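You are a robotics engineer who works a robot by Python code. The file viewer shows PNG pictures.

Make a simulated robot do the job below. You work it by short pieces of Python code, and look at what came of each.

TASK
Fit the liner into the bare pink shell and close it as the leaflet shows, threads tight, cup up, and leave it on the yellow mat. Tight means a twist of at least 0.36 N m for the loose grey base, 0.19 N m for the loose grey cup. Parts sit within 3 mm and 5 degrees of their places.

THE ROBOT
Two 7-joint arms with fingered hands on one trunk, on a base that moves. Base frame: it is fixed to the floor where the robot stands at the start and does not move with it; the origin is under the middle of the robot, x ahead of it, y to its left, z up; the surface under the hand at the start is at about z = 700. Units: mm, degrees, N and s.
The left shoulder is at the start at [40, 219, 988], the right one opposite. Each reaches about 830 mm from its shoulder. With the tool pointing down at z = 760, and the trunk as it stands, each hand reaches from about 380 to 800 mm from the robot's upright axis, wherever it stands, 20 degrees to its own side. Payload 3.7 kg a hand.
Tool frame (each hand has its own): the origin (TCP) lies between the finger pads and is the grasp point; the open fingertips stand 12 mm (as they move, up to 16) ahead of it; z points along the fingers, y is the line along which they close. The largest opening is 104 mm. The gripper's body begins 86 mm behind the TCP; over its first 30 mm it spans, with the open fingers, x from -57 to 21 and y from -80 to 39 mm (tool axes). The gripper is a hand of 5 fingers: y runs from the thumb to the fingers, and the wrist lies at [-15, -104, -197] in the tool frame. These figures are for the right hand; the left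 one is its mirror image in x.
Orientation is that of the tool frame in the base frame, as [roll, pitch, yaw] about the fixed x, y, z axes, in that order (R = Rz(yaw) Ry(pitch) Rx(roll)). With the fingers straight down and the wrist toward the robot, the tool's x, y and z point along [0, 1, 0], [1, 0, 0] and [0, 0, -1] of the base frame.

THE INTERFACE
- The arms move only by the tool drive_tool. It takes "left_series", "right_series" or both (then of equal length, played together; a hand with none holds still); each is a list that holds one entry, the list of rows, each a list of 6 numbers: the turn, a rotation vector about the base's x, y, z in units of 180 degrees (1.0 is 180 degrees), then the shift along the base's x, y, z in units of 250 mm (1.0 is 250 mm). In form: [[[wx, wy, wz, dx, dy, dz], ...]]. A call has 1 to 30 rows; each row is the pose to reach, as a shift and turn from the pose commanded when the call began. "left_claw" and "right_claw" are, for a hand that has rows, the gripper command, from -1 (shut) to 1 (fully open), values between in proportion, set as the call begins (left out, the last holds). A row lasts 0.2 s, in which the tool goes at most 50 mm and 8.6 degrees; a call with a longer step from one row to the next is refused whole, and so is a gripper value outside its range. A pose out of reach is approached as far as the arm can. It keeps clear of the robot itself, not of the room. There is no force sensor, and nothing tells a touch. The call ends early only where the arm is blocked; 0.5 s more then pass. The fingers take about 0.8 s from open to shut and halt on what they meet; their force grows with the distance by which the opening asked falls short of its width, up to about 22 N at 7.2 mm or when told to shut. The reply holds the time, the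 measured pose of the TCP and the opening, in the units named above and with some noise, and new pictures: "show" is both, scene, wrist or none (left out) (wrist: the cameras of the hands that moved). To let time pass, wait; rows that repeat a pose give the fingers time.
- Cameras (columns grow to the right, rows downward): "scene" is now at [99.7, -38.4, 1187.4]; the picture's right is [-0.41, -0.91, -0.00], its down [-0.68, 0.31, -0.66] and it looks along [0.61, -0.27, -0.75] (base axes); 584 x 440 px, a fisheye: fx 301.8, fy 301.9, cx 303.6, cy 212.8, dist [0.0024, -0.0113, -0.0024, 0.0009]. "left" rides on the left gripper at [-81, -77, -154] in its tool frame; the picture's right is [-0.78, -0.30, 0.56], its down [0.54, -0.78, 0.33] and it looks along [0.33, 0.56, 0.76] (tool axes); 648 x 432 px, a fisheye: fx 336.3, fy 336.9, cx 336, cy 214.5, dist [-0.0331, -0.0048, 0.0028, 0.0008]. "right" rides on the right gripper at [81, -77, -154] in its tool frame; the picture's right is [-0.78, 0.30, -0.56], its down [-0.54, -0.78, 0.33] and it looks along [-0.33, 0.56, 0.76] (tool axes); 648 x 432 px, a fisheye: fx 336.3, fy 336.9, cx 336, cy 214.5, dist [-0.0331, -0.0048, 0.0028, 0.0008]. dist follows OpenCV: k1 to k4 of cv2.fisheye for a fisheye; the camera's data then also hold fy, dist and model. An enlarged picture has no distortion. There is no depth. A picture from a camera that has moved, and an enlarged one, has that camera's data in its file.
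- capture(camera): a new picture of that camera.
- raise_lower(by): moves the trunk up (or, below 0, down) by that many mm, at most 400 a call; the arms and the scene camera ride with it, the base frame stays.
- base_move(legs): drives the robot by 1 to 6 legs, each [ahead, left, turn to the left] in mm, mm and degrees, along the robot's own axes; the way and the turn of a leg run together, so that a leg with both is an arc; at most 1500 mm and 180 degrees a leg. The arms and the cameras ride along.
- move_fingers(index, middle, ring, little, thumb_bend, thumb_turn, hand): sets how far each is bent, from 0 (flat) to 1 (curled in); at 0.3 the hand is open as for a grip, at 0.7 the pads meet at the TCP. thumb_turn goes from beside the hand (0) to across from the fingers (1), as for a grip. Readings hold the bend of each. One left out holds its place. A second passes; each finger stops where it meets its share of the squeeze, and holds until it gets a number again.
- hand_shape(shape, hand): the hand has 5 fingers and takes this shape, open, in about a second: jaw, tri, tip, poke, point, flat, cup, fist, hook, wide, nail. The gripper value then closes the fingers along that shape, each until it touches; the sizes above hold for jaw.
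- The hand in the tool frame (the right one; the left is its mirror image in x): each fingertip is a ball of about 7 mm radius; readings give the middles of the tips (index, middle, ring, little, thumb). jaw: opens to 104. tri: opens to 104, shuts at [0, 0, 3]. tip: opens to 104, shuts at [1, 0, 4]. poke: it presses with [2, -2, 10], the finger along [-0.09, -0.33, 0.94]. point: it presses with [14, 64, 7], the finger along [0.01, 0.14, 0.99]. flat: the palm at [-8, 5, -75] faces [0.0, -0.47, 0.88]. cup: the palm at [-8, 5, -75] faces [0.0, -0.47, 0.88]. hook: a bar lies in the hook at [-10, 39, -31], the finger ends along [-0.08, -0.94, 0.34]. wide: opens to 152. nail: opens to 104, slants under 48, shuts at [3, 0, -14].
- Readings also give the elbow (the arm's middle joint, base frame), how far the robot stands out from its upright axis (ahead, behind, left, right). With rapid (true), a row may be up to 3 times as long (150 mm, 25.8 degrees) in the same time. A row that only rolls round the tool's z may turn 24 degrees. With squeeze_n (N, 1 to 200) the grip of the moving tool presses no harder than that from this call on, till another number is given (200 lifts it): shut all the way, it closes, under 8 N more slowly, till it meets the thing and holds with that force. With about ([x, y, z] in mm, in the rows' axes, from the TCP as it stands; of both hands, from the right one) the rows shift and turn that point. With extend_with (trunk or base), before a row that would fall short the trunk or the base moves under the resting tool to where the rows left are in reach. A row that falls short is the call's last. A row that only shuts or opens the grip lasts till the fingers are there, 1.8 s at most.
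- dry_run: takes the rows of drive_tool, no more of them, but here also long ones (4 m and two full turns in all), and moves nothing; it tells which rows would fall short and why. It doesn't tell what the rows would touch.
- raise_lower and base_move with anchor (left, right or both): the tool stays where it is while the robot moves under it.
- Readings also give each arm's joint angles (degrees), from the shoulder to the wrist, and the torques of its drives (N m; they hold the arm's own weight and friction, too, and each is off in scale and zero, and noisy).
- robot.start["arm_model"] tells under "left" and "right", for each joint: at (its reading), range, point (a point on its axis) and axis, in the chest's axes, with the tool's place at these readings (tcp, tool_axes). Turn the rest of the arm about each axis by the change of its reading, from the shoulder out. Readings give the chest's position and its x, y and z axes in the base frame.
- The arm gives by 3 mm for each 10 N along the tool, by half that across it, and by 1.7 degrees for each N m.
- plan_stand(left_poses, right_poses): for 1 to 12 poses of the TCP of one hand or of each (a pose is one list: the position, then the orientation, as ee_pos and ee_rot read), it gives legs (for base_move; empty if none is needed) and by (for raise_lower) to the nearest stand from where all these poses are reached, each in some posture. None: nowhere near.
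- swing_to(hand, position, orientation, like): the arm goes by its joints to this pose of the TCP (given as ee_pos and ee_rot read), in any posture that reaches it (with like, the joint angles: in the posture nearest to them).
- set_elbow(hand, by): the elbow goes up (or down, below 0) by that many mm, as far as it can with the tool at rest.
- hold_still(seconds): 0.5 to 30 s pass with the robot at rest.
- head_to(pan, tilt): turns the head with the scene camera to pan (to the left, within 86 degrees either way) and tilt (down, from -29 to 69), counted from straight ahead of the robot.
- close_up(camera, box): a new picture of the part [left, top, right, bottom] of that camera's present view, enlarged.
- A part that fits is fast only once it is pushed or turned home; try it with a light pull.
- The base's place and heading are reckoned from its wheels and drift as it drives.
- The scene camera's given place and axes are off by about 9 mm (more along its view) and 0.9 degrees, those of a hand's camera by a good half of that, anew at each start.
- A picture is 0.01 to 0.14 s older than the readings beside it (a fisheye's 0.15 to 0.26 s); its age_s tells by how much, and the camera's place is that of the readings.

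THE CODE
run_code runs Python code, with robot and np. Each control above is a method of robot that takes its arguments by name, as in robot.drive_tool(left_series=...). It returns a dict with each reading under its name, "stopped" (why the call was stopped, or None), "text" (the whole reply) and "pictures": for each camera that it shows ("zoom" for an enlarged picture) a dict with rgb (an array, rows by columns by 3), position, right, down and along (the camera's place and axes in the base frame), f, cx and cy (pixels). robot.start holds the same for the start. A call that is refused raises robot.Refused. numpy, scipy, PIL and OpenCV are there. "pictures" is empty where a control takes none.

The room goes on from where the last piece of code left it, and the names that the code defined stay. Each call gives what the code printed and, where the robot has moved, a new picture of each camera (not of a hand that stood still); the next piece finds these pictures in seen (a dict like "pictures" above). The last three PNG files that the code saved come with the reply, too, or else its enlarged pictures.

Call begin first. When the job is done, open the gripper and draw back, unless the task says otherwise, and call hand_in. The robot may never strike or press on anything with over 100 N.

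Request:
begin()

```text
The code runs in /workdir/runs/start0.
time: 0.0
left_ee_pos: [477.7, -80.1, 1055.9]
left_ee_rot: [-179.9, 0.0, 90.1]
left_width: 103.6
left_shape: jaw
left_bend: [0.3, 0.3, 0.3, 0.3, 0.3, 0.97]
left_fingertips: [[-5.3, 58.1, 3.5], [10.9, 58.9, 4.6], [28.4, 59.9, 0.1], [43.3, 57.2, -18.8], [-0.1, -59.1, 2.6]]
left_joint angles: [108.2, -3.5, -60.0, 74.5, 61.5, -112.8, 67.2]
left_joint torques: [16.3, 2.61, 4.42, -1.2, -0.74, 0.28, 0.14]
left_elbow: [338.7, 180.3, 1093.3]
right_ee_pos: [300.3, -390.1, 1097.0]
right_ee_rot: [-180.0, 0.0, 90.0]
right_width: 103.6
right_shape: jaw
right_bend: [0.3, 0.3, 0.3, 0.3, 0.3, 0.97]
right_fingertips: [[5.9, 58.3, 3.7], [-11.2, 58.8, 4.0], [-27.7, 59.2, 0.1], [-41.7, 57.0, -19.1], [-0.4, -59.1, 2.0]]
right_joint angles: [32.6, 118.0, 13.1, 108.5, 118.8, -88.3, 22.3]
right_joint torques: [2.49, 9.29, 4.33, -4.06, -0.18, 0.84, 0.15]
right_elbow: [-28.9, -497.0, 1126.3]
trunk travel left (down, up): [-225.0, 246.0]
robot x, y, heading: [-0.2, -2.8, 0.2]
stands out: [552.0, 428.0, 277.0, 575.0]
chest position: [0.7, -2.3, 987.9]
chest axes: [[1.0, 0.0, -0.0003], [0.0, 1.0, 0.0022], [0.0003, -0.0022, 1.0]]
head pan, tilt: [-24.3, 48.3]
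at 0 s; pictures: scene, right, left
```

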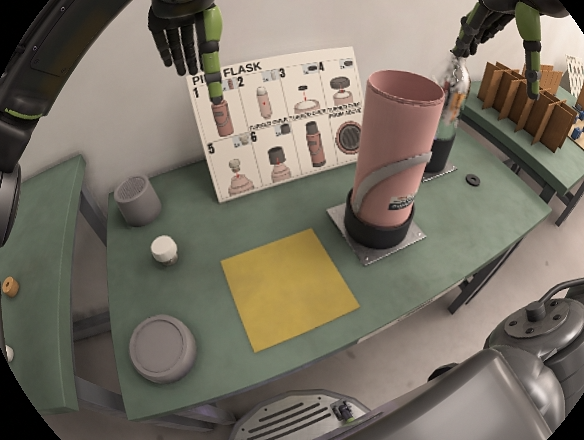

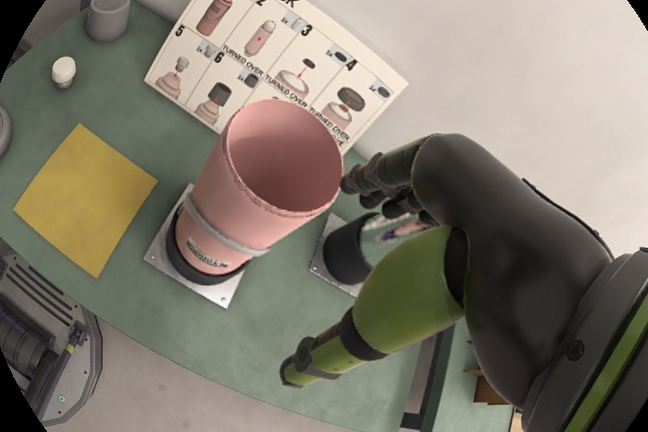

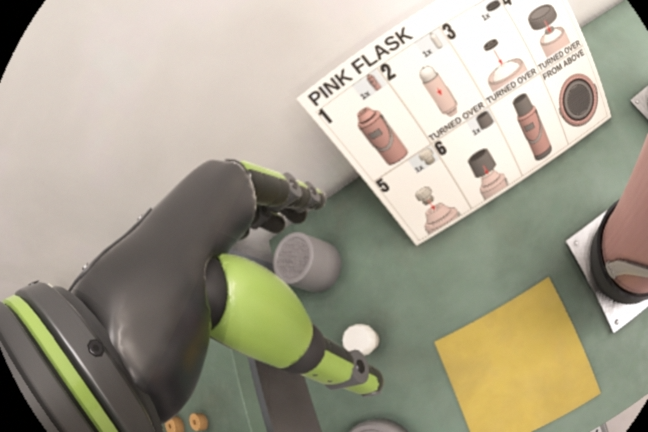

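```python
from PIL import Image
import cv2
def save(p,name):
    Image.fromarray(p['rgb']).save(name)
print(robot.start.keys())
print(robot.start['arm_model'])
r=robot.close_up(camera='scene',box=[180,40,380,205])
print(r['text'])
print(r['pictures']['zoom']['rgb'].shape)
save(r['pictures']['zoom'],'a.png')
r=robot.close_up(camera='left',box=[290,0,620,250])
save(r['pictures']['zoom'],'b.png')
r=robot.close_up(camera='scene',box=[320,40,500,280])
save(r['pictures']['zoom'],'c.png')
```

```text
dict_keys(['stopped', 'text', 'time', 'left_ee_pos', 'left_ee_rot', 'left_width', 'left_shape', 'left_bend', 'left_fingertips', 'left_joint angles', 'left_joint torques', 'left_elbow', 'right_ee_pos', 'right_ee_rot', 'right_width', 'right_shape', 'right_bend', 'right_fingertips', 'right_joint angles', 'right_joint torques', 'right_elbow', 'trunk travel left (down, up)', 'robot x, y, heading', 'stands out', 'chest position', 'chest axes', 'head pan, tilt', 'pictures', 'arm_model'])
{'left': {'at': [108.21, -3.52, -59.97, 74.52, 61.47, -112.76, 67.2], 'range': [[-66.0, 170.0], [-23.0, 147.0], [-147.0, 147.0], [2.0, 144.0], [-164.0, 164.0], [-115.0, 115.0], [-172.0, 172.0]], 'point': [[39.7, 152.8, 0.3], [39.7, 221.4, 0.1], [129.9, 215.6, 29.8], [336.3, 184.8, 108.4], [360.7, 108.8, 161.4], [371.3, -60.0, 266.4], [404.4, -60.1, 222.4]], 'axis': [[0.0, -1.0, 0.0022], [-0.3128, 0.0021, 0.9498], [-0.948, 0.0607, -0.3123], [0.2416, -0.5014, -0.8308], [-0.0535, 0.848, -0.5274], [-0.7358, -0.3905, -0.5532], [-0.6018, 0.0025, 0.7986]], 'slides': [False, False, False, False, False, False, False], 'tcp': [475.8, -75.7, 69.2], 'tool_axes': [[-0.001, 1.0, -0.0039], [1.0, 0.001, 0.0], [0.0, -0.0039, -1.0]]}, 'right': {'at': [32.57, 117.98, 13.09, 108.47, 118.84, -88.25, 22.3], 'range': [[-66.0,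 170.0], [-23.0, 147.0], [-147.0, 147.0], [2.0, 144.0], [-164.0, 164.0], [-115.0, 115.0], [-172.0, 172.0]], 'point': [[39.7, -148.4, 0.9], [39.7, -216.9, 1.1], [15.7, -300.9, 38.9], [-26.2, -494.6, 141.0], [44.4, -474.9, 202.7], [195.0, -398.8, 308.5], [228.1, -399.0, 264.6]], 'axis': [[0.0, -1.0, 0.0022], [-0.8426, -0.0012, -0.5386], [-0.2527, -0.8822, 0.3974], [-0.6541, 0.4584, 0.6017], [0.7563, 0.3818, 0.5313], [0.3034, -0.9241, 0.2323], [0.6024, -0.0028, -0.7982]], 'slides': [False, False, False, False, False, False, False], 'tcp': [299.6, -384.6, 111.2], 'tool_axes': [[-0.0005, 1.0, -0.0039], [1.0, 0.0005, 0.0008], [0.0008, -0.0039, -1.0]]}}
2.46 times; it has an f, cx and cy of its own
(584, 584, 3)
at 0 s; pictures: a.png, b.png, c.png
```

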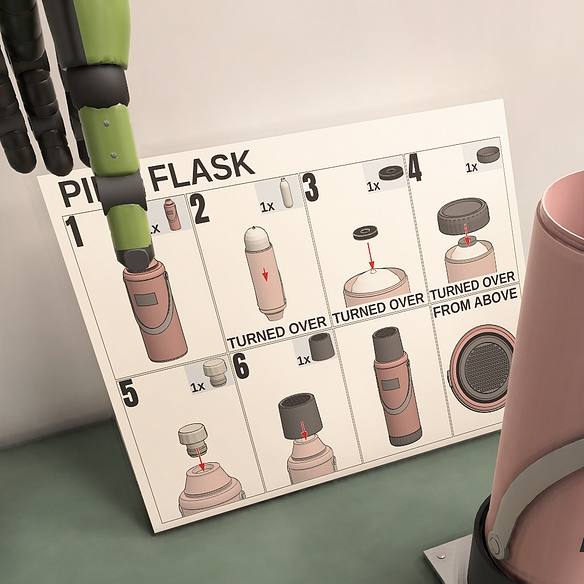

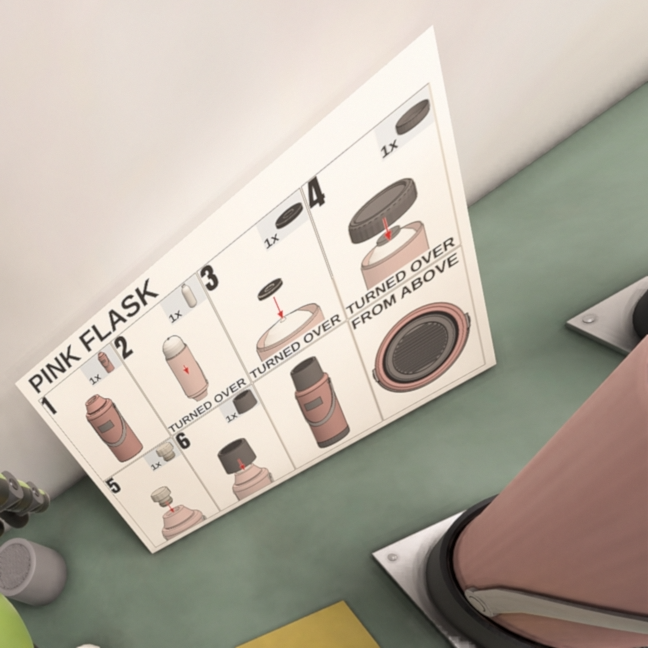

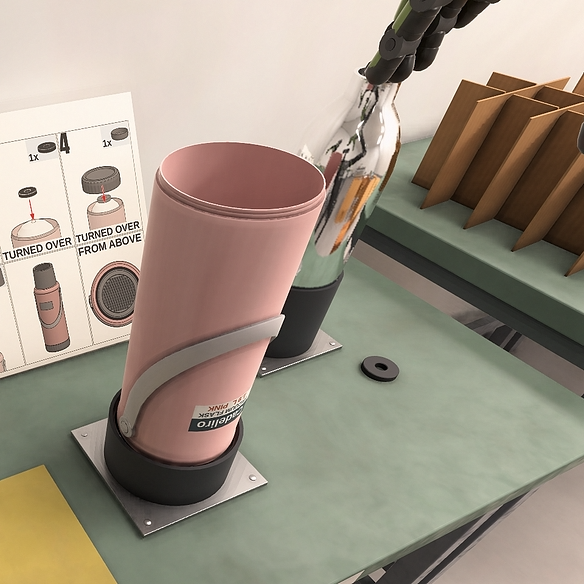

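```python
r=robot.close_up(camera='scene',box=[235,60,310,135]); a=r['pictures']['zoom']['rgb']
r=robot.close_up(camera='scene',box=[285,50,360,125]); b=r['pictures']['zoom']['rgb']
r=robot.close_up(camera='scene',box=[215,125,295,205]); c=r['pictures']['zoom']['rgb']
r=robot.close_up(camera='scene',box=[290,100,370,180]); d=r['pictures']['zoom']['rgb']
Image.fromarray(np.vstack([np.hstack([a,b]),np.hstack([c,d])])).save('a.png')
r=robot.close_up(camera='scene',box=[105,165,185,245]); a=r['pictures']['zoom']['rgb']
r=robot.close_up(camera='scene',box=[135,220,195,280]); b=r['pictures']['zoom']['rgb']
r=robot.close_up(camera='scene',box=[115,300,210,395]); c=r['pictures']['zoom']['rgb']
r=robot.close_up(camera='scene',box=[445,150,505,210]); d=r['pictures']['zoom']['rgb']
Image.fromarray(np.vstack([np.hstack([a,b]),np.hstack([c,d])])).save('b.png')
r=robot.close_up(camera='scene',box=[380,30,530,200]); save(r['pictures']['zoom'],'c.png')
print({k:v for k,v in r['pictures']['zoom'].items() if k!='rgb'})
print({k:v for k,v in robot.start['pictures']['scene'].items() if k!='rgb'})
```

```text
{'position': array([  99.7,  -38.4, 1187.4]), 'right': array([-0.4109, -0.9117, -0.0019]), 'down': array([-0.681 ,  0.3083, -0.6642]), 'along': array([ 0.6061, -0.2716, -0.7476]), 'f': 660.8, 'cx': -171.1, 'cy': 610.8, 'age_s': 0.208}
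{'position': array([  99.7,  -38.4, 1187.4]), 'right': array([-0.4109, -0.9117, -0.0019]), 'down': array([-0.681 ,  0.3083, -0.6642]), 'along': array([ 0.6061, -0.2716, -0.7476]), 'f': 301.8, 'cx': 303.6, 'cy': 212.8, 'fy': 301.9, 'dist': array([ 0.0024, -0.0113, -0.0024,  0.0009]), 'model': 'fisheye', 'age_s': 0.208}
at 0 s; pictures: a.png, b.png, c.png
```

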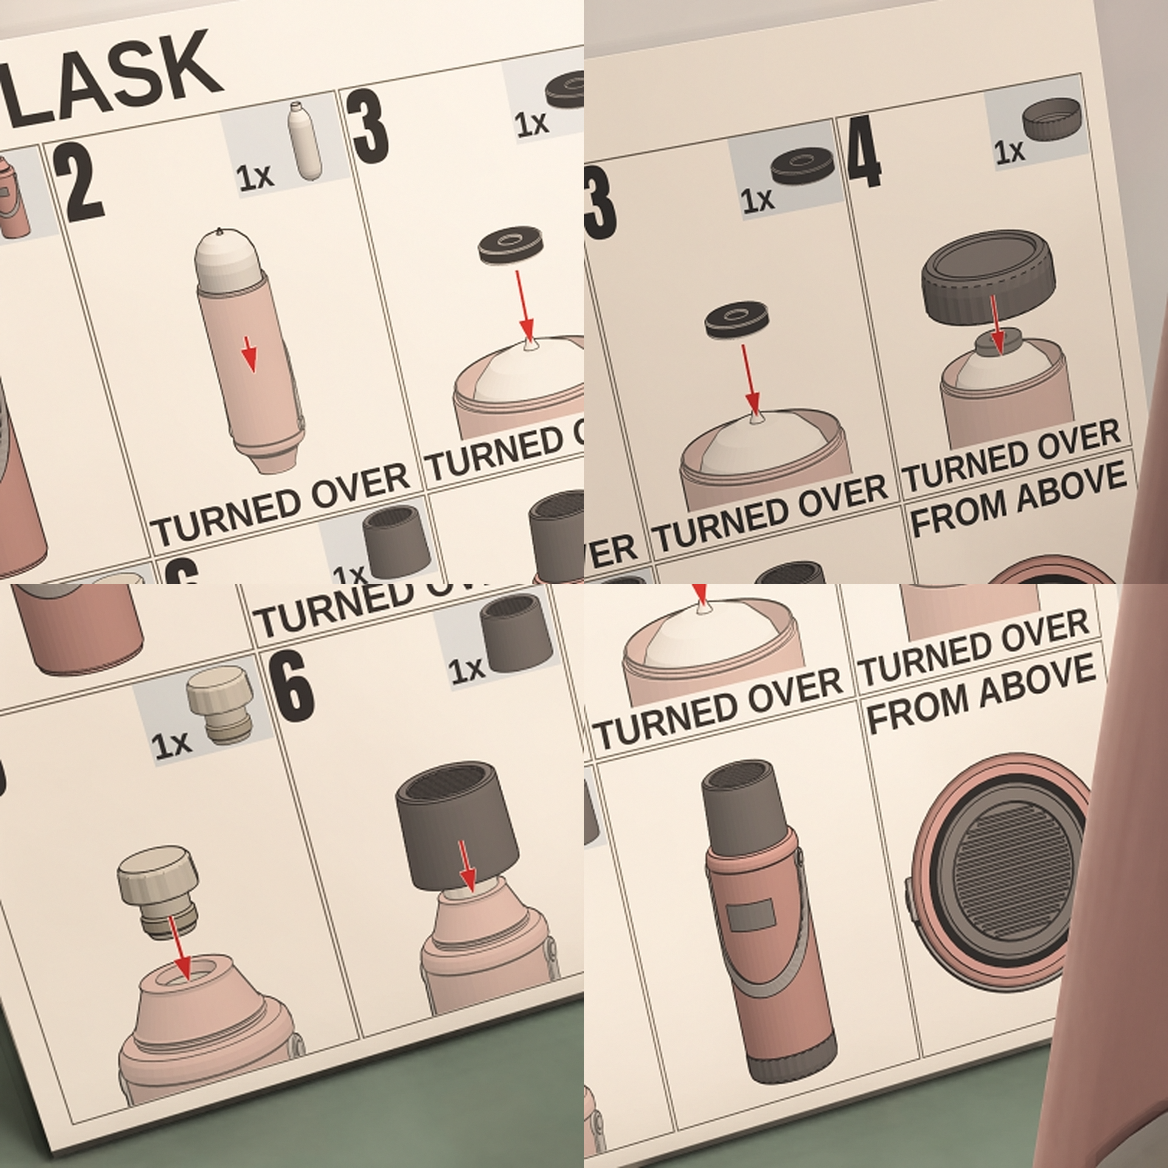

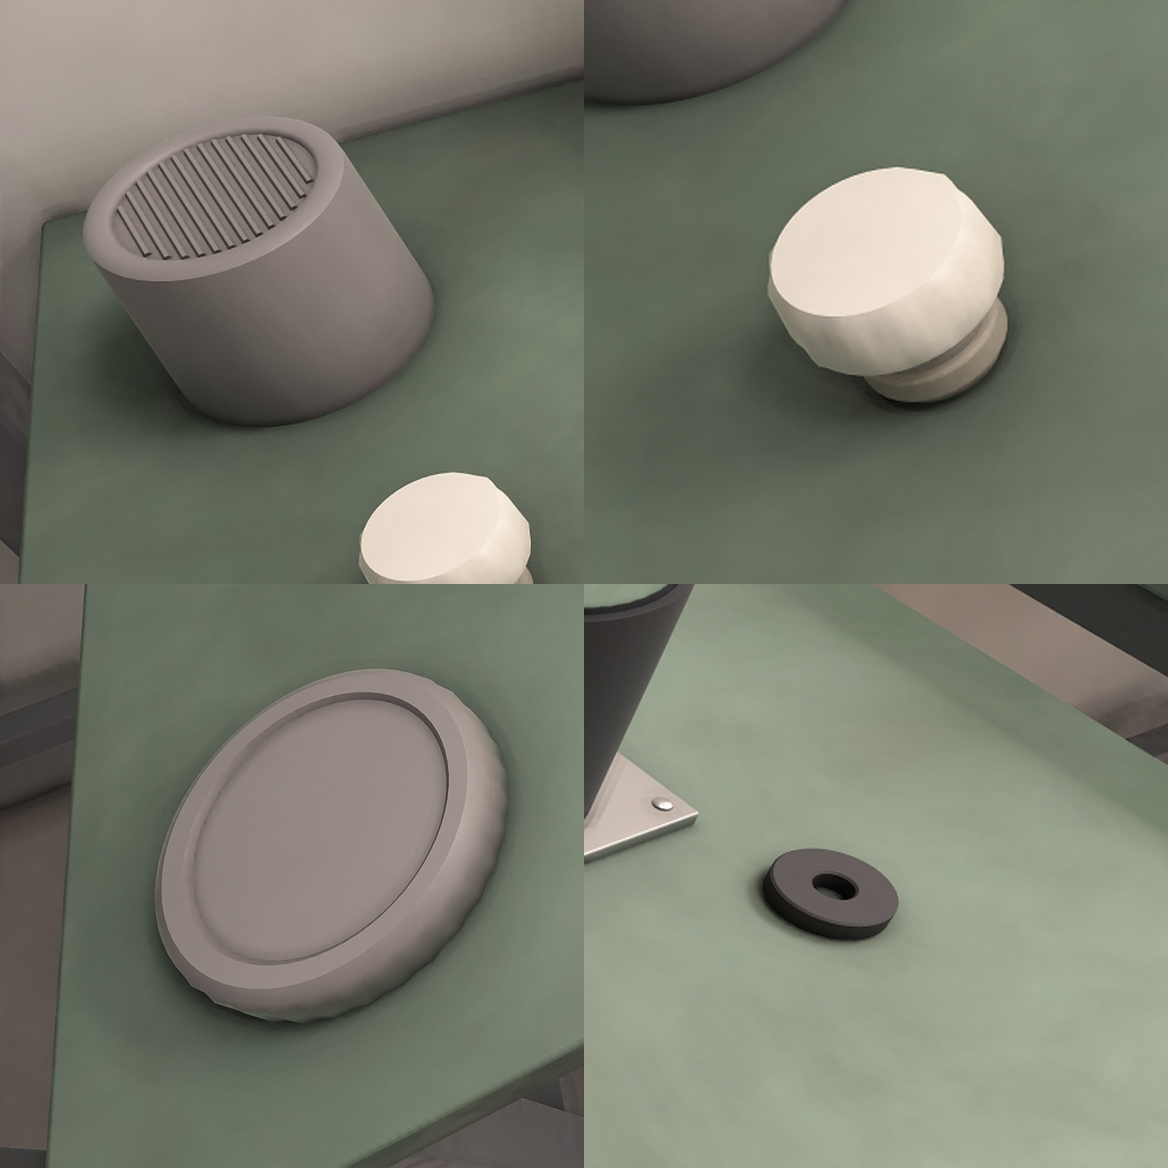

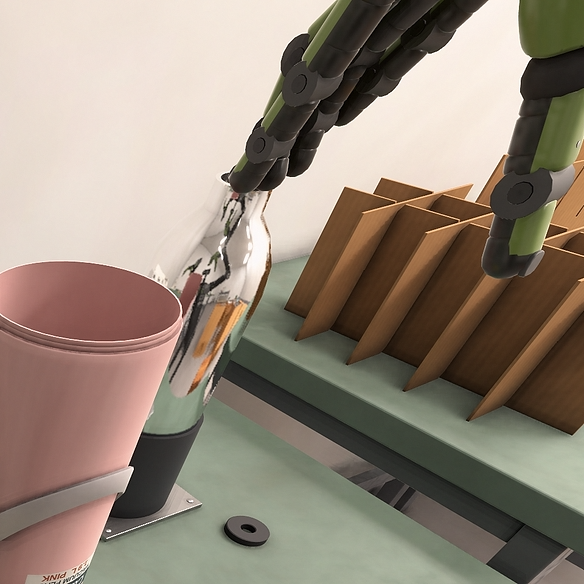

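```python
import time
from scipy.spatial.transform import Rotation as Rot
from scipy.optimize import least_squares
np.set_printoptions(precision=2,suppress=True,linewidth=150)
def camR(p): return np.stack([p['right'],p['down'],p['along']],1)
def ray(p,u,v):
    x=(u-p['cx'])/p['f']; y=(v-p['cy'])/p.get('fy',p['f'])
    if p.get('model')=='fisheye':
        td=np.hypot(x,y); k=p['dist']; t=td
        for _ in range(20):
            t=td/(1+k[0]*t**2+k[1]*t**4+k[2]*t**6+k[3]*t**8)
        d=np.array([x/td*np.sin(t),y/td*np.sin(t),np.cos(t)]) if td>1e-9 else np.array([0,0,1.])
    else:
        d=np.array([x,y,1.]); d/=np.linalg.norm(d)
    return camR(p)@d
def proj(p,X):
    X=np.atleast_2d(X); c=(X-p['position'])@camR(p)
    if p.get('model')=='fisheye':
        r=np.hypot(c[:,0],c[:,1]); t=np.arctan2(r,c[:,2]); k=p['dist']
        td=t*(1+k[0]*t**2+k[1]*t**4+k[2]*t**6+k[3]*t**8)
        s=td/np.maximum(r,1e-9); x=c[:,0]*s; y=c[:,1]*s
    else:
        x=c[:,0]/c[:,2]; y=c[:,1]/c[:,2]
    return np.stack([x*p['f']+p['cx'],y*p.get('fy',p['f'])+p['cy']],1)
def onz(p,u,v,z):
    d=ray(p,u,v); return p['position']+d*(z-p['position'][2])/d[2]
def tri(obs):
    A=np.zeros((3,3));b=np.zeros(3)
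    for p,u,v in obs:
        d=ray(p,u,v);M=np.eye(3)-np.outer(d,d);A+=M;b+=M@p['position']
    X=np.linalg.solve(A,b)
    res=[np.linalg.norm(np.cross(X-p['position'],ray(p,u,v))) for p,u,v in obs]
    return X,np.array(res)
S=robot.start['pictures']['scene'];L=robot.start['pictures']['left'];Rr=robot.start['pictures']['right']
for n,(u,v) in dict(mat1=(221,262),mat2=(312,229),mat3=(359,306),mat4=(255,351),cup=(142,212),stop=(168,258),base=(164,352),ring=(473,181),pl1=(327,210),pl2=(365,265),pl3=(426,236),tabFL=(128,420),tabFR=(551,208),tabBL=(108,195),leaf1=(219,202),lp=(456,168)).items():
    print(n,onz(S,u,v,700))
print('mat1',tri([(S,221,262),(L,435,342),(Rr,79,124)]))
print('mat2',tri([(S,312,229),(L,549,278),(Rr,158,181)]))
print('mat3',tri([(S,359,306),(L,600,393),(Rr,97,278)]))
print('mat4',tri([(S,255,351),(Rr,13,209)]))
print('shell top',tri([(S,406,88),(Rr,284,157)]))
```

```text
mat1 [444.43 -16.45 700.  ]
mat2 [ 446.93 -212.89  700.  ]
mat3 [ 255.46 -214.18  700.  ]
mat4 [253.11 -19.71 700.  ]
cup [657.44 137.42 700.  ]
stop [496.54  88.06 700.  ]
base [302.73 133.5  700.  ]
ring [ 410.46 -681.62  700.  ]
pl1 [ 481.24 -265.35  700.  ]
pl2 [ 324.84 -267.56  700.  ]
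pl3 [ 326.7 -426.3  700. ]
tabFL [198.64 234.69 700.  ]
tabFR [ 217.05 -874.03  700.  ]
tabBL [771.53 239.7  700.  ]
leaf1 [605.19 -52.14 700.  ]
lp [ 471.88 -671.02  700.  ]
mat1 (array([462.11, -11.8 , 689.54]), array([9.28, 4.88, 9.56]))
mat2 (array([ 461.07, -214.54,  693.6 ]), array([8.1 , 3.61, 8.56]))
mat3 (array([ 261.4 , -213.67,  696.53]), array([5.07, 2.8 , 5.06]))
mat4 (array([255.92, -17.44, 711.39]), array([6.64, 6.64]))
shell top (array([ 415.18, -345.71, 1008.06]), array([4.28, 4.28]))
at 0 s; pictures: none, as the robot has not moved
```

```python
PICS={}
PICS['s0']=S;PICS['l0']=L;PICS['r0']=Rr
r=robot.head_to(pan=-50,tilt=30); PICS['s1']=r['pictures']['scene']; print(r['text'])
print({k:v for k,v in PICS['s1'].items() if k!='rgb'})
save(PICS['s1'],'a.png')
r=robot.head_to(pan=20,tilt=35); PICS['s2']=r['pictures']['scene']
print({k:v for k,v in PICS['s2'].items() if k!='rgb'})
save(PICS['s2'],'b.png')
r=robot.head_to(pan=-35,tilt=35); PICS['s3']=r['pictures']['scene']
print({k:v for k,v in PICS['s3'].items() if k!='rgb'})
```

```text
time: 1.3
left_ee_pos: [477.5, -79.9, 1056.2]
left_ee_rot: [-179.9, -0.1, 90.1]
left_width: 103.6
left_shape: jaw
left_bend: [0.3, 0.3, 0.3, 0.3, 0.3, 0.97]
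left_fingertips: [[-5.3, 58.1, 3.5], [10.9, 58.9, 4.6], [28.4, 59.9, 0.1], [43.3, 57.2, -18.8], [-0.1, -59.1, 2.6]]
left_joint angles: [108.3, -3.5, -60.0, 74.5, 61.5, -112.8, 67.2]
left_joint torques: [16.15, 2.75, 4.33, -1.26, -0.72, 0.29, 0.13]
left_elbow: [338.7, 180.3, 1093.3]
right_ee_pos: [300.1, -389.9, 1096.9]
right_ee_rot: [-180.0, -0.1, 90.0]
right_width: 103.6
right_shape: jaw
right_bend: [0.3, 0.3, 0.3, 0.3, 0.3, 0.97]
right_fingertips: [[5.9, 58.3, 3.7], [-11.2, 58.8, 4.0], [-27.7, 59.2, 0.1], [-41.7, 57.0, -19.1], [-0.4, -59.1, 2.0]]
right_joint angles: [32.6, 117.9, 13.1, 108.5, 118.9, -88.3, 22.4]
right_joint torques: [2.25, 9.28, 4.57, -3.97, -0.11, 0.8, 0.13]
right_elbow: [-28.9, -497.0, 1126.3]
trunk travel left (down, up): [-225.0, 246.0]
robot x, y, heading: [-0.2, -2.8, 0.2]
stands out: [552.0, 428.0, 277.0, 576.0]
chest position: [0.7, -2.3, 987.9]
chest axes: [[1.0, 0.0, -0.0003], [0.0, 1.0, 0.0023], [0.0003, -0.0023, 1.0]]
head pan, tilt: [-50.1, 30.1]
{'position': array([  85.5,  -80.6, 1217.5]), 'right': array([-0.77, -0.64, -0.  ]), 'down': array([-0.32,  0.39, -0.86]), 'along': array([ 0.56, -0.66, -0.5 ]), 'f': 301.8, 'cx': 303.6, 'cy': 212.8, 'fy': 301.9, 'dist': array([ 0.  , -0.01, -0.  ,  0.  ]), 'model': 'fisheye', 'age_s': 0.209}
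{'position': array([ 113. ,   31.1, 1209.3]), 'right': array([ 0.34, -0.94, -0.  ]), 'down': array([-0.54, -0.19, -0.82]), 'along': array([ 0.77,  0.28, -0.57]), 'f': 301.8, 'cx': 303.6, 'cy': 212.8, 'fy': 301.9, 'dist': array([ 0.  , -0.01, -0.  ,  0.  ]), 'model': 'fisheye', 'age_s': 0.22}
{'position': array([ 101.1,  -59.3, 1209.1]), 'right': array([-0.57, -0.82, -0.  ]), 'down': array([-0.47,  0.33, -0.82]), 'along': array([ 0.67, -0.47, -0.57]), 'f': 301.8, 'cx': 303.6, 'cy': 212.8, 'fy': 301.9, 'dist': array([ 0.  , -0.01, -0.  ,  0.  ]), 'model': 'fisheye', 'age_s': 0.228}
at 5 s; pictures: scene, a.png, b.png
```

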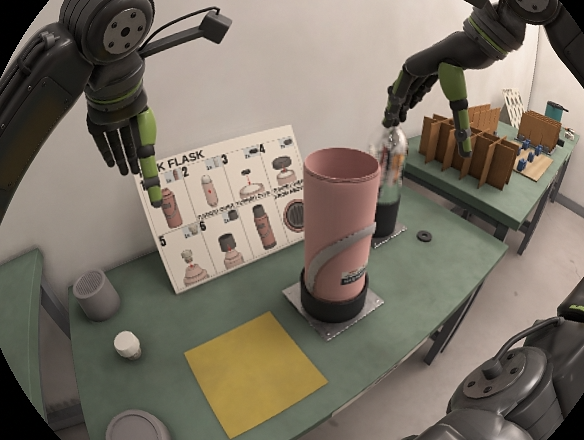

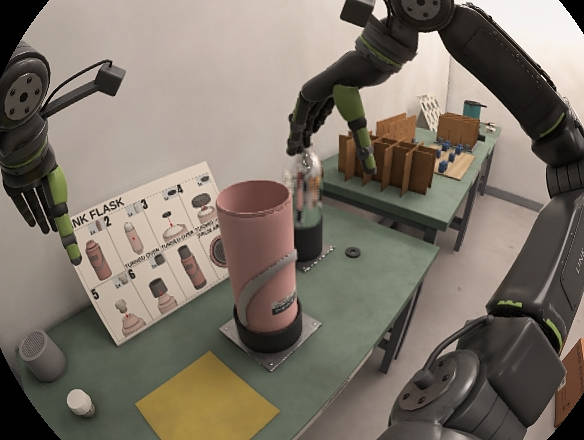

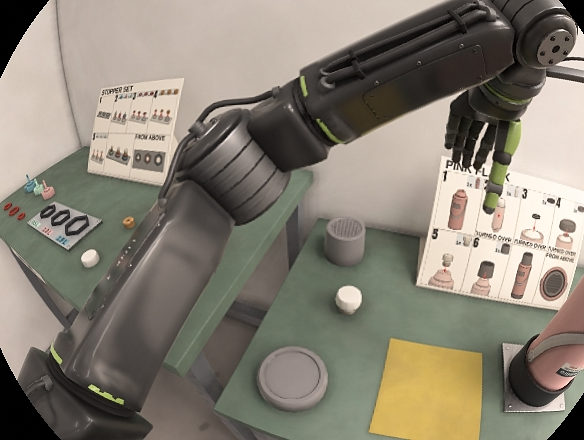

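```python
AM=robot.start['arm_model']
ST={}
def upd(r):
    for k,v in r.items():
        if k not in('pictures','text'): ST[k]=v
    return r
upd(r)
def Rm(rpy): return Rot.from_euler('xyz',rpy,degrees=True).as_matrix()
def rpy(R): return Rot.from_matrix(R).as_euler('xyz',degrees=True)
def RV(v): return Rot.from_rotvec(np.radians(v)).as_matrix()
def Rz(a): return RV([0,0,a])
def Rx(a): return RV([a,0,0])
def Ry(a): return RV([0,a,0])
def meas(h): return np.array(ST[h+'_ee_pos'],float),Rm(ST[h+'_ee_rot'])
def chest(): return np.array(ST['chest position'],float),np.array(ST['chest axes'],float).T
def fk(h,q,ch=None,full=False):
    m=AM[h];R=np.eye(3);t=np.zeros(3);pts=[];axs=[]
    for i in range(7):
        a=np.array(m['axis'][i]);a=a/np.linalg.norm(a);p=np.array(m['point'][i])
        pts.append(R@p+t);axs.append(R@a)
        Ri=cv2.Rodrigues(a*np.radians(q[i]-m['at'][i]))[0]
        t=t+R@(p-Ri@p);R=R@Ri
    P=R@np.array(m['tcp'])+t;RT=R@np.array(m['tool_axes']).T
    cp,cR=ch if ch is not None else chest()
    if full: return cR@P+cp,cR@RT,np.array(pts)@cR.T+cp,np.array(axs)@cR.T
    return cR@P+cp,cR@RT
def jac(h,q,ch=None):
    P,R,pts,axs=fk(h,q,ch,True)
    return np.vstack([np.cross(axs,P-pts).T,axs.T]),P,R
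def ik(h,P,R,q0,ch=None,it=60,cen=0.0):
    q=np.array(q0,float);rg=np.array(AM[h]['range']);W=np.array([1,1,1,200,200,200.])
    for k in range(it):
        J,p,r=jac(h,q,ch)
        e=np.r_[P-p,cv2.Rodrigues(R@r.T)[0].ravel()]*W
        J=J*W[:,None]
        if np.linalg.norm(e)<0.2 and (cen==0 or k>it//2): break
        Ji=J.T@np.linalg.inv(J@J.T+100*np.eye(6))
        dq=np.degrees(Ji@e)
        if cen and k<=it//2:
            u=(q-rg.mean(1))/((rg[:,1]-rg[:,0])/2)
            dq+=(np.eye(7)-np.linalg.pinv(J)@J)@(-cen*u**5*10)
        dq*=min(1,20/max(1e-9,np.abs(dq).max()))
        q=np.clip(q+dq,rg[:,0],rg[:,1])
    J,p,r=jac(h,q,ch)
    return q,np.linalg.norm(np.r_[P-p,cv2.Rodrigues(R@r.T)[0].ravel()]*W)
def margin(h,q):
    rg=np.array(AM[h]['range']);return np.minimum(q-rg[:,0],rg[:,1]-q).min()
for h in('left','right'):
    P,R,pts,axs=fk(h,ST[h+'_joint angles'],full=True);print(P,meas(h)[0],rpy(R));print(pts, 'last axis in tool',R.T@axs[6],'wrist',R.T@(pts[5]-P))
CMD={h:meas(h) for h in('left','right')}
def sync(*hs):
    for h in hs or('left','right'): CMD[h]=meas(h)
def brief(hs=('left','right')):
    for h in hs:
        print(h,ST[h+'_ee_pos'],ST[h+'_ee_rot'],'w',ST[h+'_width'],'q',ST[h+'_joint angles'],'tq',ST[h+'_joint torques'])
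    if ST.get('stopped'): print('STOPPED',ST['stopped'])
def interp(a,b,mm=25,deg=6,n=None):
    rv=Rot.from_matrix(b[1]@a[1].T).as_rotvec()
    if n is None: n=max(1,int(np.ceil(max(np.linalg.norm(b[0]-a[0])/mm,np.degrees(np.linalg.norm(rv))/deg))))
    return [(a[0]+(b[0]-a[0])*k/n,Rot.from_rotvec(rv*k/n).as_matrix()@a[1]) for k in range(1,n+1)]
def rows(h,ps):
    p0,R0=CMD[h]
    return [[[float(x) for x in np.r_[Rot.from_matrix(R@R0.T).as_rotvec()/np.pi,(p-p0)/250]] for p,R in ps]]
def play(paths,**kw):
    n=len(next(iter(paths.values())));ch=20
    for i in range(0,n,ch):
        a={h+'_series':rows(h,ps[i:i+ch]) for h,ps in paths.items()}
        r=upd(robot.drive_tool(**a,**kw))
        for h,ps in paths.items(): CMD[h]=ps[i:i+ch][-1]
        if r['stopped']:
            print('STOP',r['stopped']); sync(*paths.keys()); return r
    return r
def go(h,P=None,R=None,d=None,mm=25,deg=6,claw=None,**kw):
    p0,R0=CMD[h]
    P=p0 if P is None else np.array(P,float)
    if d is not None: P=P+np.array(d,float)
    R=R0 if R is None else R
    if claw is not None: kw[h+'_claw']=claw
    return play({h:interp(CMD[h],(P,R),mm,deg)},**kw)
def dry(h,ps):
    return robot.dry_run(**{h+'_series':rows(h,ps)})['text']
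def cap(c,name=None,box=None,wait=0.3):
    if wait: time.sleep(wait)
    r=robot.capture(camera=c) if box is None else robot.close_up(camera=c,box=[int(b) for b in box])
    p=r['pictures'][c if box is None else 'zoom']
    p['cam']=c;p['st']=dict(ST)
    if name: PICS[name]=p
    return p
r=upd(robot.raise_lower(by=120));sync();brief();print(ST['chest position'])
```

```text
[ 476.49  -77.83 1057.28] [ 477.6  -79.9 1056.2] [179.98   0.05  90.11]
[[  40.4   150.5   988.54]
 [  40.4   219.1   988.5 ]
 [ 130.56  213.26 1018.3 ]
 [ 336.88  182.36 1097.09]
 [ 361.28  106.24 1149.91]
 [ 371.89  -62.83 1254.49]
 [ 405.01  -62.76 1210.5 ]] last axis in tool [-0.  -0.6 -0.8] wrist [  15.04 -104.48 -197.26]
[ 299.97 -386.85 1098.14] [ 300.1 -389.9 1096.9] [-179.98    0.04   89.98]
[[  40.4  -150.7   988.45]
 [  40.4  -219.2   988.49]
 [  16.38 -303.27 1026.12]
 [ -25.59 -497.17 1127.82]
 [  45.   -477.56 1189.56]
 [ 195.57 -401.6  1295.51]
 [ 228.63 -401.68 1251.57]] last axis in tool [0.  0.6 0.8] wrist [ -14.92 -104.45 -197.33]
left [477.8, -80.4, 1174.1] [-179.8, -0.1, 90.1] w 103.6 q [108.2, -3.5, -59.9, 74.4, 61.3, -112.8, 67.0] tq [16.78, 2.33, 4.53, -1.46, -0.65, 0.19, 0.1]
right [300.3, -390.6, 1215.6] [-180.0, -0.1, 90.0] w 103.6 q [32.5, 117.9, 13.1, 108.4, 118.9, -88.3, 22.3] tq [2.51, 9.51, 4.72, -4.25, -0.01, 0.78, 0.09]
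[1.2, -3.6, 1106.0]
at 7 s; pictures: scene, right, left
```

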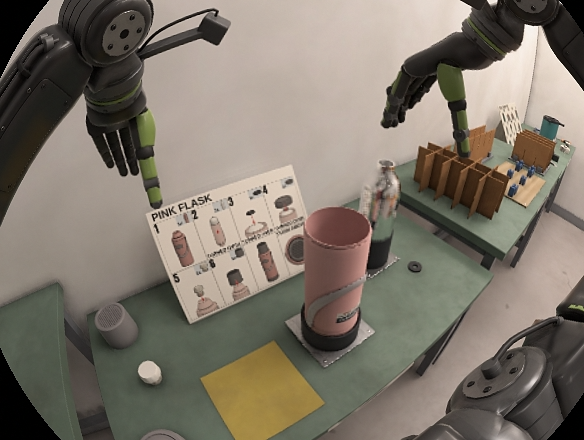

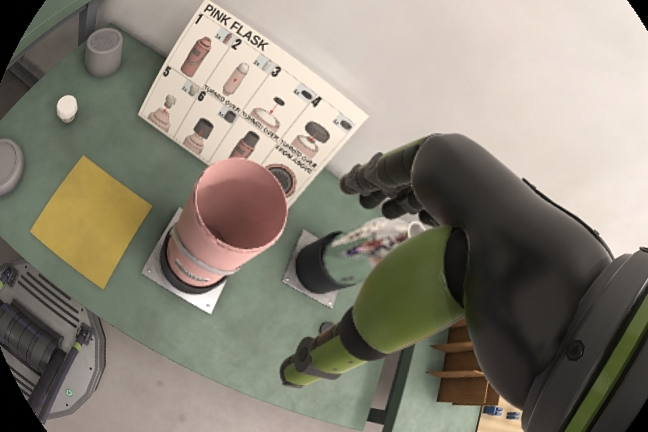

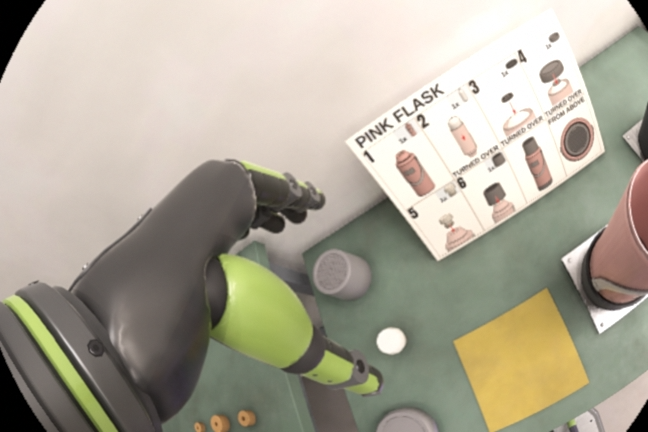

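```python
r=upd(robot.base_move(legs=[[0,-300,0]]));sync();print(r['text'])
r=upd(robot.head_to(pan=0,tilt=50))
p=cap('scene','z_liner',[360,80,540,260]);save(p,'a.png')
```

```text
time: 9.5
left_ee_pos: [479.1, -374.3, 1174.6]
left_ee_rot: [-179.8, -0.2, 90.2]
left_width: 103.6
left_shape: jaw
left_bend: [0.3, 0.3, 0.3, 0.3, 0.3, 0.97]
left_fingertips: [[-5.3, 58.1, 3.5], [10.9, 58.9, 4.6], [28.4, 59.9, 0.1], [43.3, 57.2, -18.8], [-0.1, -59.1, 2.6]]
left_joint angles: [108.3, -3.7, -59.8, 74.3, 61.3, -112.9, 67.0]
left_joint torques: [16.1, 3.62, 4.49, -1.12, -0.7, 0.19, 0.18]
left_elbow: [334.1, -109.9, 1213.2]
right_ee_pos: [303.3, -684.0, 1215.0]
right_ee_rot: [-180.0, -0.1, 90.1]
right_width: 103.6
right_shape: jaw
right_bend: [0.3, 0.3, 0.3, 0.3, 0.3, 0.97]
right_fingertips: [[5.9, 58.3, 3.7], [-11.2, 58.8, 4.0], [-27.7, 59.2, 0.1], [-41.7, 57.0, -19.1], [-0.4, -59.1, 2.0]]
right_joint angles: [32.4, 118.0, 13.2, 108.2, 118.9, -88.3, 22.3]
right_joint torques: [1.81, 9.33, 4.75, -3.62, -0.06, 0.93, 0.2]
right_elbow: [-25.1, -788.8, 1245.7]
trunk travel left (down, up): [-344.0, 127.0]
robot x, y, heading: [3.5, -293.7, 0.3]
stands out: [553.0, 377.0, 275.0, 577.0]
chest position: [0.8, -297.2, 1106.1]
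chest axes: [[1.0, 0.0022, -0.0007], [-0.0022, 1.0, 0.0032], [0.0007, -0.0032, 1.0]]
head pan, tilt: [-35.0, 34.9]
at 11 s; pictures: scene, right, left, a.png
```

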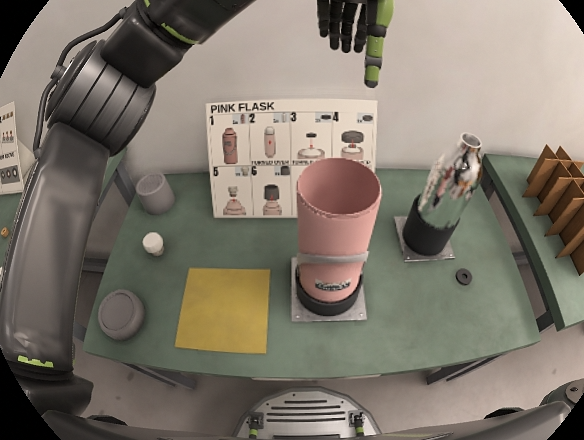

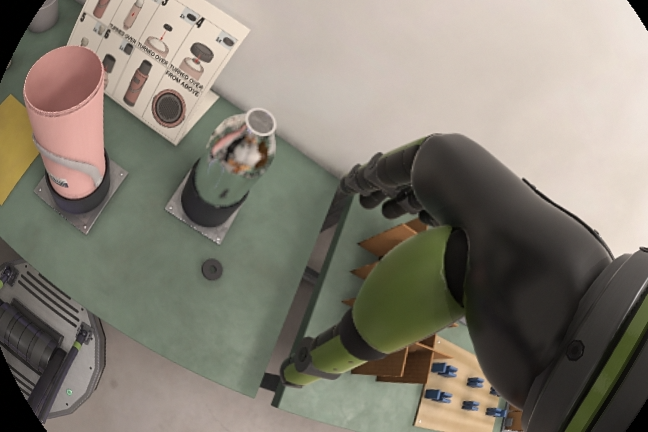

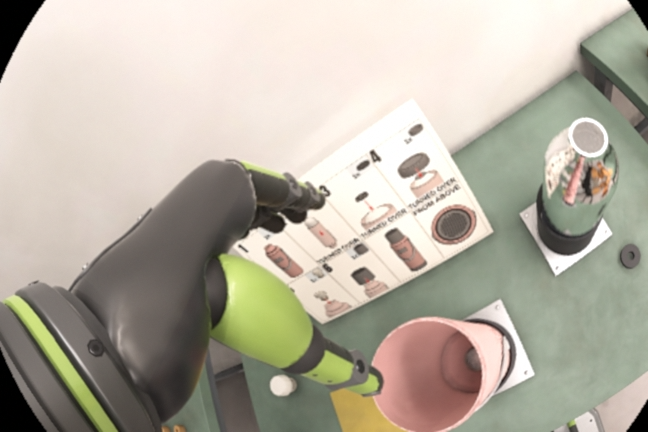

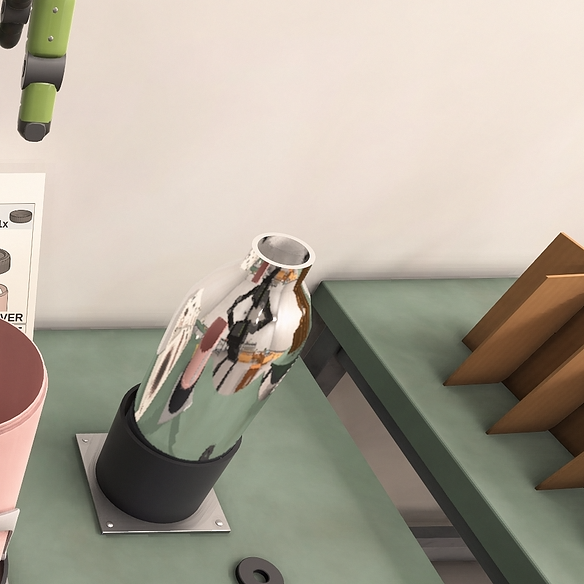

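```python
R0=Rm([180,0,90])
CAL=[]
def snap(*cs):
    time.sleep(0.5)
    for c in cs: CAL.append(cap(c,wait=0))
snap('scene','left','right')
Lp=[((440,-150,1150),R0),((400,-50,1100),Rz(-30)@R0),((400,30,1000),Ry(-20)@R0),((450,50,950),Rz(-45)@Ry(-10)@R0),((420,-20,1000),Rz(25)@R0),((380,0,1050),Rx(-25)@Ry(-15)@R0),((420,0,950),Rx(15)@R0),((380,50,1050),Rz(-60)@Ry(-25)@R0)]
Rp=[((350,-560,1180),R0),((380,-520,1150),Rz(30)@R0),((350,-600,1130),Ry(-20)@R0),((400,-620,1130),Rz(50)@Ry(-10)@R0),((380,-560,1130),Rz(-25)@R0),((330,-600,1130),Rx(25)@Ry(-15)@R0),((380,-480,1130),Rx(-15)@R0),((300,-640,1100),Rz(60)@Ry(-25)@R0)]
for h,Ps in(('left',Lp),('right',Rp)):
    q=ST[h+'_joint angles']
    for P,R in Ps:
        q,e=ik(h,np.array(P,float),R,q,cen=1);print(h,P,q,round(e,1),margin(h,q).round(1), fk(h,q,full=True)[2][3])
```

```text
left (440, -150, 1150) [125.85  42.64 -85.56 109.64  90.45 -93.66  66.88] 0.0 21.3 [ 240.57  125.89 1252.07]
left (400, -50, 1100) [112.2   70.17 -75.32 118.5  100.67 -82.57  22.75] 0.0 25.5 [ 155.71  217.37 1158.53]
left (400, 30, 1000) [ 89.5   97.2  -77.67 143.35  54.63 -59.62  56.74] 0.0 0.6 [  20.72  242.44 1110.75]
left (450, 50, 950) [ 77.82  85.9  -73.42 106.49 113.05 -52.45 -31.62] 0.0 37.5 [  83.1   240.43 1103.03]
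left (420, -20, 1000) [104.59  65.45 -85.91 130.46  68.6  -98.1   85.59] 0.0 13.5 [ 185.92  205.84 1145.41]
left (380, 0, 1050) [ 96.05 101.73 -73.63 137.69  85.65 -53.04  54.47] 0.0 6.3 [  -5.    239.71 1107.11]
left (420, 0, 950) [ 91.3   69.66 -82.54 133.37  57.14 -90.11  56.73] 0.0 10.6 [ 169.85  216.12 1111.75]
left (380, 50, 1050) [ 98.67  96.8  -82.91 106.82 141.77 -64.71 -54.43] 0.0 22.2 [  22.99  242.61 1106.05]
right (350, -560, 1180) [  3.11 122.49  40.54 119.12 114.28 -79.11  46.9 ] 0.0 24.5 [  48.72 -773.61 1288.16]
right (380, -520, 1150) [-15.86 118.26  52.33 116.   118.87 -69.49  19.12] 0.0 28.0 [ 100.04 -784.82 1260.74]
right (350, -600, 1130) [  8.46  90.98  42.04 140.25  85.33 -85.42  51.22] 0.0 3.7 [  55.38 -829.93 1127.05]
right (400, -620, 1130) [ -9.82 102.04  38.62 103.46 130.28 -71.5  -25.97] 0.0 33.7 [  72.24 -820.6  1180.78]
right (380, -560, 1130) [ -8.11 128.9   42.51 123.65 102.18 -82.2   79.32] 0.0 18.1 [  87.54 -751.33 1311.76]
right (330, -600, 1130) [  1.08  76.06  55.31 134.64  97.25 -88.11  53.73] 0.0 9.4 [  55.94 -824.82 1046.  ]
right (380, -480, 1130) [-21.84 139.29  60.77 123.07 101.71 -82.8   65.71] 0.0 7.7 [ 146.03 -706.5  1336.3 ]
right (300, -640, 1100) [ -9.05  68.94  57.58 114.49 129.1  -90.37 -28.63] 0.0 24.6 [  38.53 -815.12 1007.54]
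at 11 s; pictures: none, as the robot has not moved
```

```python
def go2(tl,tr,mm=25,deg=6,**kw):
    n=max(len(interp(CMD['left'],tl,mm,deg)),len(interp(CMD['right'],tr,mm,deg)))
    return play({'left':interp(CMD['left'],tl,n=n),'right':interp(CMD['right'],tr,n=n)},**kw)
heads=[(10,55),(25,50),(-10,60),(-20,45),(5,40),(30,62),(0,66),(15,35)]
for (pl,Rl),(pr,Rr_),hd in zip(Lp,Rp,heads):
    r=go2((np.array(pl,float),Rl),(np.array(pr,float),Rr_),mm=35,deg=7)
    upd(robot.head_to(pan=hd[0],tilt=hd[1]))
    upd(robot.hold_still(seconds=0.5))
    snap('scene','left','right');brief()
    if r['stopped']: break
def sheet(ps,name,nc=3,sc=0.6):
    ims=[cv2.resize(p['rgb'],(int(648*sc),int(432*sc)),interpolation=cv2.INTER_AREA) for p in ps]
    while len(ims)%nc: ims.append(ims[0]*0)
    Image.fromarray(np.vstack([np.hstack(ims[i:i+nc]) for i in range(0,len(ims),nc)])).save(name)
sheet([p for p in CAL if p['cam']=='left'],'a.png');sheet([p for p in CAL if p['cam']=='right'],'b.png')
```

```text
left [436.9, -146.9, 1152.2] [179.9, 0.1, 90.1] w 103.8 q [115.6, 41.5, -72.1, 109.9, 85.3, -102.5, 66.6] tq [13.54, -0.76, 4.63, -3.21, -0.75, 0.29, 0.14]
right [349.7, -556.9, 1183.0] [-180.0, 0.0, 90.2] w 103.7 q [13.2, 132.5, 25.1, 118.8, 122.8, -68.4, 40.7] tq [4.17, 6.28, 3.67, -5.41, -0.31, 0.72, 0.14]
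left [398.2, -46.7, 1102.6] [179.6, 0.1, 60.1] w 103.8 q [102.1, 69.4, -62.8, 118.7, 98.8, -86.6, 23.3] tq [10.43, -0.82, 4.57, -2.87, -0.35, 0.66, 0.15]
right [379.0, -516.5, 1151.0] [-180.0, -0.1, 120.0] w 103.7 q [-3.0, 125.8, 34.6, 115.8, 128.0, -60.6, 12.8] tq [6.72, 7.22, 4.81, -5.01, 0.05, 0.85, 0.12]
left [398.7, 32.1, 1001.3] [160.0, -0.2, 89.9] w 103.8 q [85.1, 97.7, -73.3, 143.2, 55.0, -58.9, 56.5] tq [5.4, 1.76, 4.76, -1.79, -0.8, 0.55, 0.17]
right [348.7, -597.6, 1131.2] [160.2, -0.1, 90.2] w 103.7 q [43.1, 105.2, 0.6, 140.0, 89.5, -70.1, 52.1] tq [2.92, 6.97, 4.24, -4.5, -0.57, 0.75, 0.13]
left [449.3, 53.2, 950.3] [169.7, 0.1, 45.0] w 103.8 q [82.3, 86.4, -78.4, 106.4, 114.2, -51.9, -32.7] tq [9.16, 2.26, 6.15, -0.92, 0.36, 0.73, 0.14]
right [400.6, -617.8, 1131.7] [170.0, 0.0, 140.2] w 103.7 q [65.7, 68.9, -15.5, 103.5, 107.7, -96.6, -12.0] tq [9.32, 4.55, 4.61, -0.86, 0.29, 1.03, 0.14]
left [419.0, -18.7, 1002.2] [179.7, 0.2, 115.1] w 103.8 q [97.0, 65.2, -76.6, 130.9, 67.2, -101.6, 84.4] tq [11.16, 0.0, 4.86, -2.0, -0.83, 0.07, 0.14]
right [379.5, -557.5, 1131.7] [180.0, -0.1, 65.0] w 103.7 q [118.4, 59.5, -71.7, 123.5, 87.6, -115.7, 82.3] tq [9.54, -4.11, 4.34, -3.47, -0.54, 0.24, 0.07]
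left [378.3, 2.0, 1051.3] [164.9, 25.1, 89.9] w 103.8 q [94.6, 101.9, -71.7, 137.4, 86.4, -53.0, 54.1] tq [4.51, -0.13, 4.68, -2.47, -0.43, 0.87, 0.12]
right [328.1, -596.9, 1132.9] [164.8, -24.9, 90.1] w 103.7 q [119.7, 100.9, -70.8, 134.3, 102.4, -74.7, 51.7] tq [2.78, -5.79, 4.34, -2.99, -0.23, 1.03, 0.04]
left [418.9, 4.0, 950.1] [179.8, -14.6, 90.2] w 103.8 q [89.4, 70.3, -80.3, 133.6, 57.0, -90.2, 56.3] tq [10.63, 0.74, 5.06, -1.35, -0.86, 0.15, 0.17]
right [380.7, -475.9, 1132.0] [-179.9, 14.9, 89.9] w 103.7 q [127.8, 45.0, -83.8, 122.8, 90.8, -107.0, 68.7] tq [10.24, -2.93, 4.7, -3.85, -0.64, 0.1, 0.12]
left [379.0, 52.7, 1050.4] [154.9, 0.1, 29.9] w 103.8 q [93.2, 96.8, -77.8, 106.4, 142.7, -64.7, -55.1] tq [6.29, 0.05, 5.71, -1.42, 0.77, 0.56, 0.13]
right [299.9, -637.1, 1102.4] [154.7, 0.1, 150.2] w 103.7 q [121.7, 106.2, -86.9, 114.5, 140.3, -77.9, -40.4] tq [3.13, -6.96, 5.37, -1.56, 0.86, 0.91, 0.14]
at 46 s; pictures: scene, right, left, a.png, b.png
```

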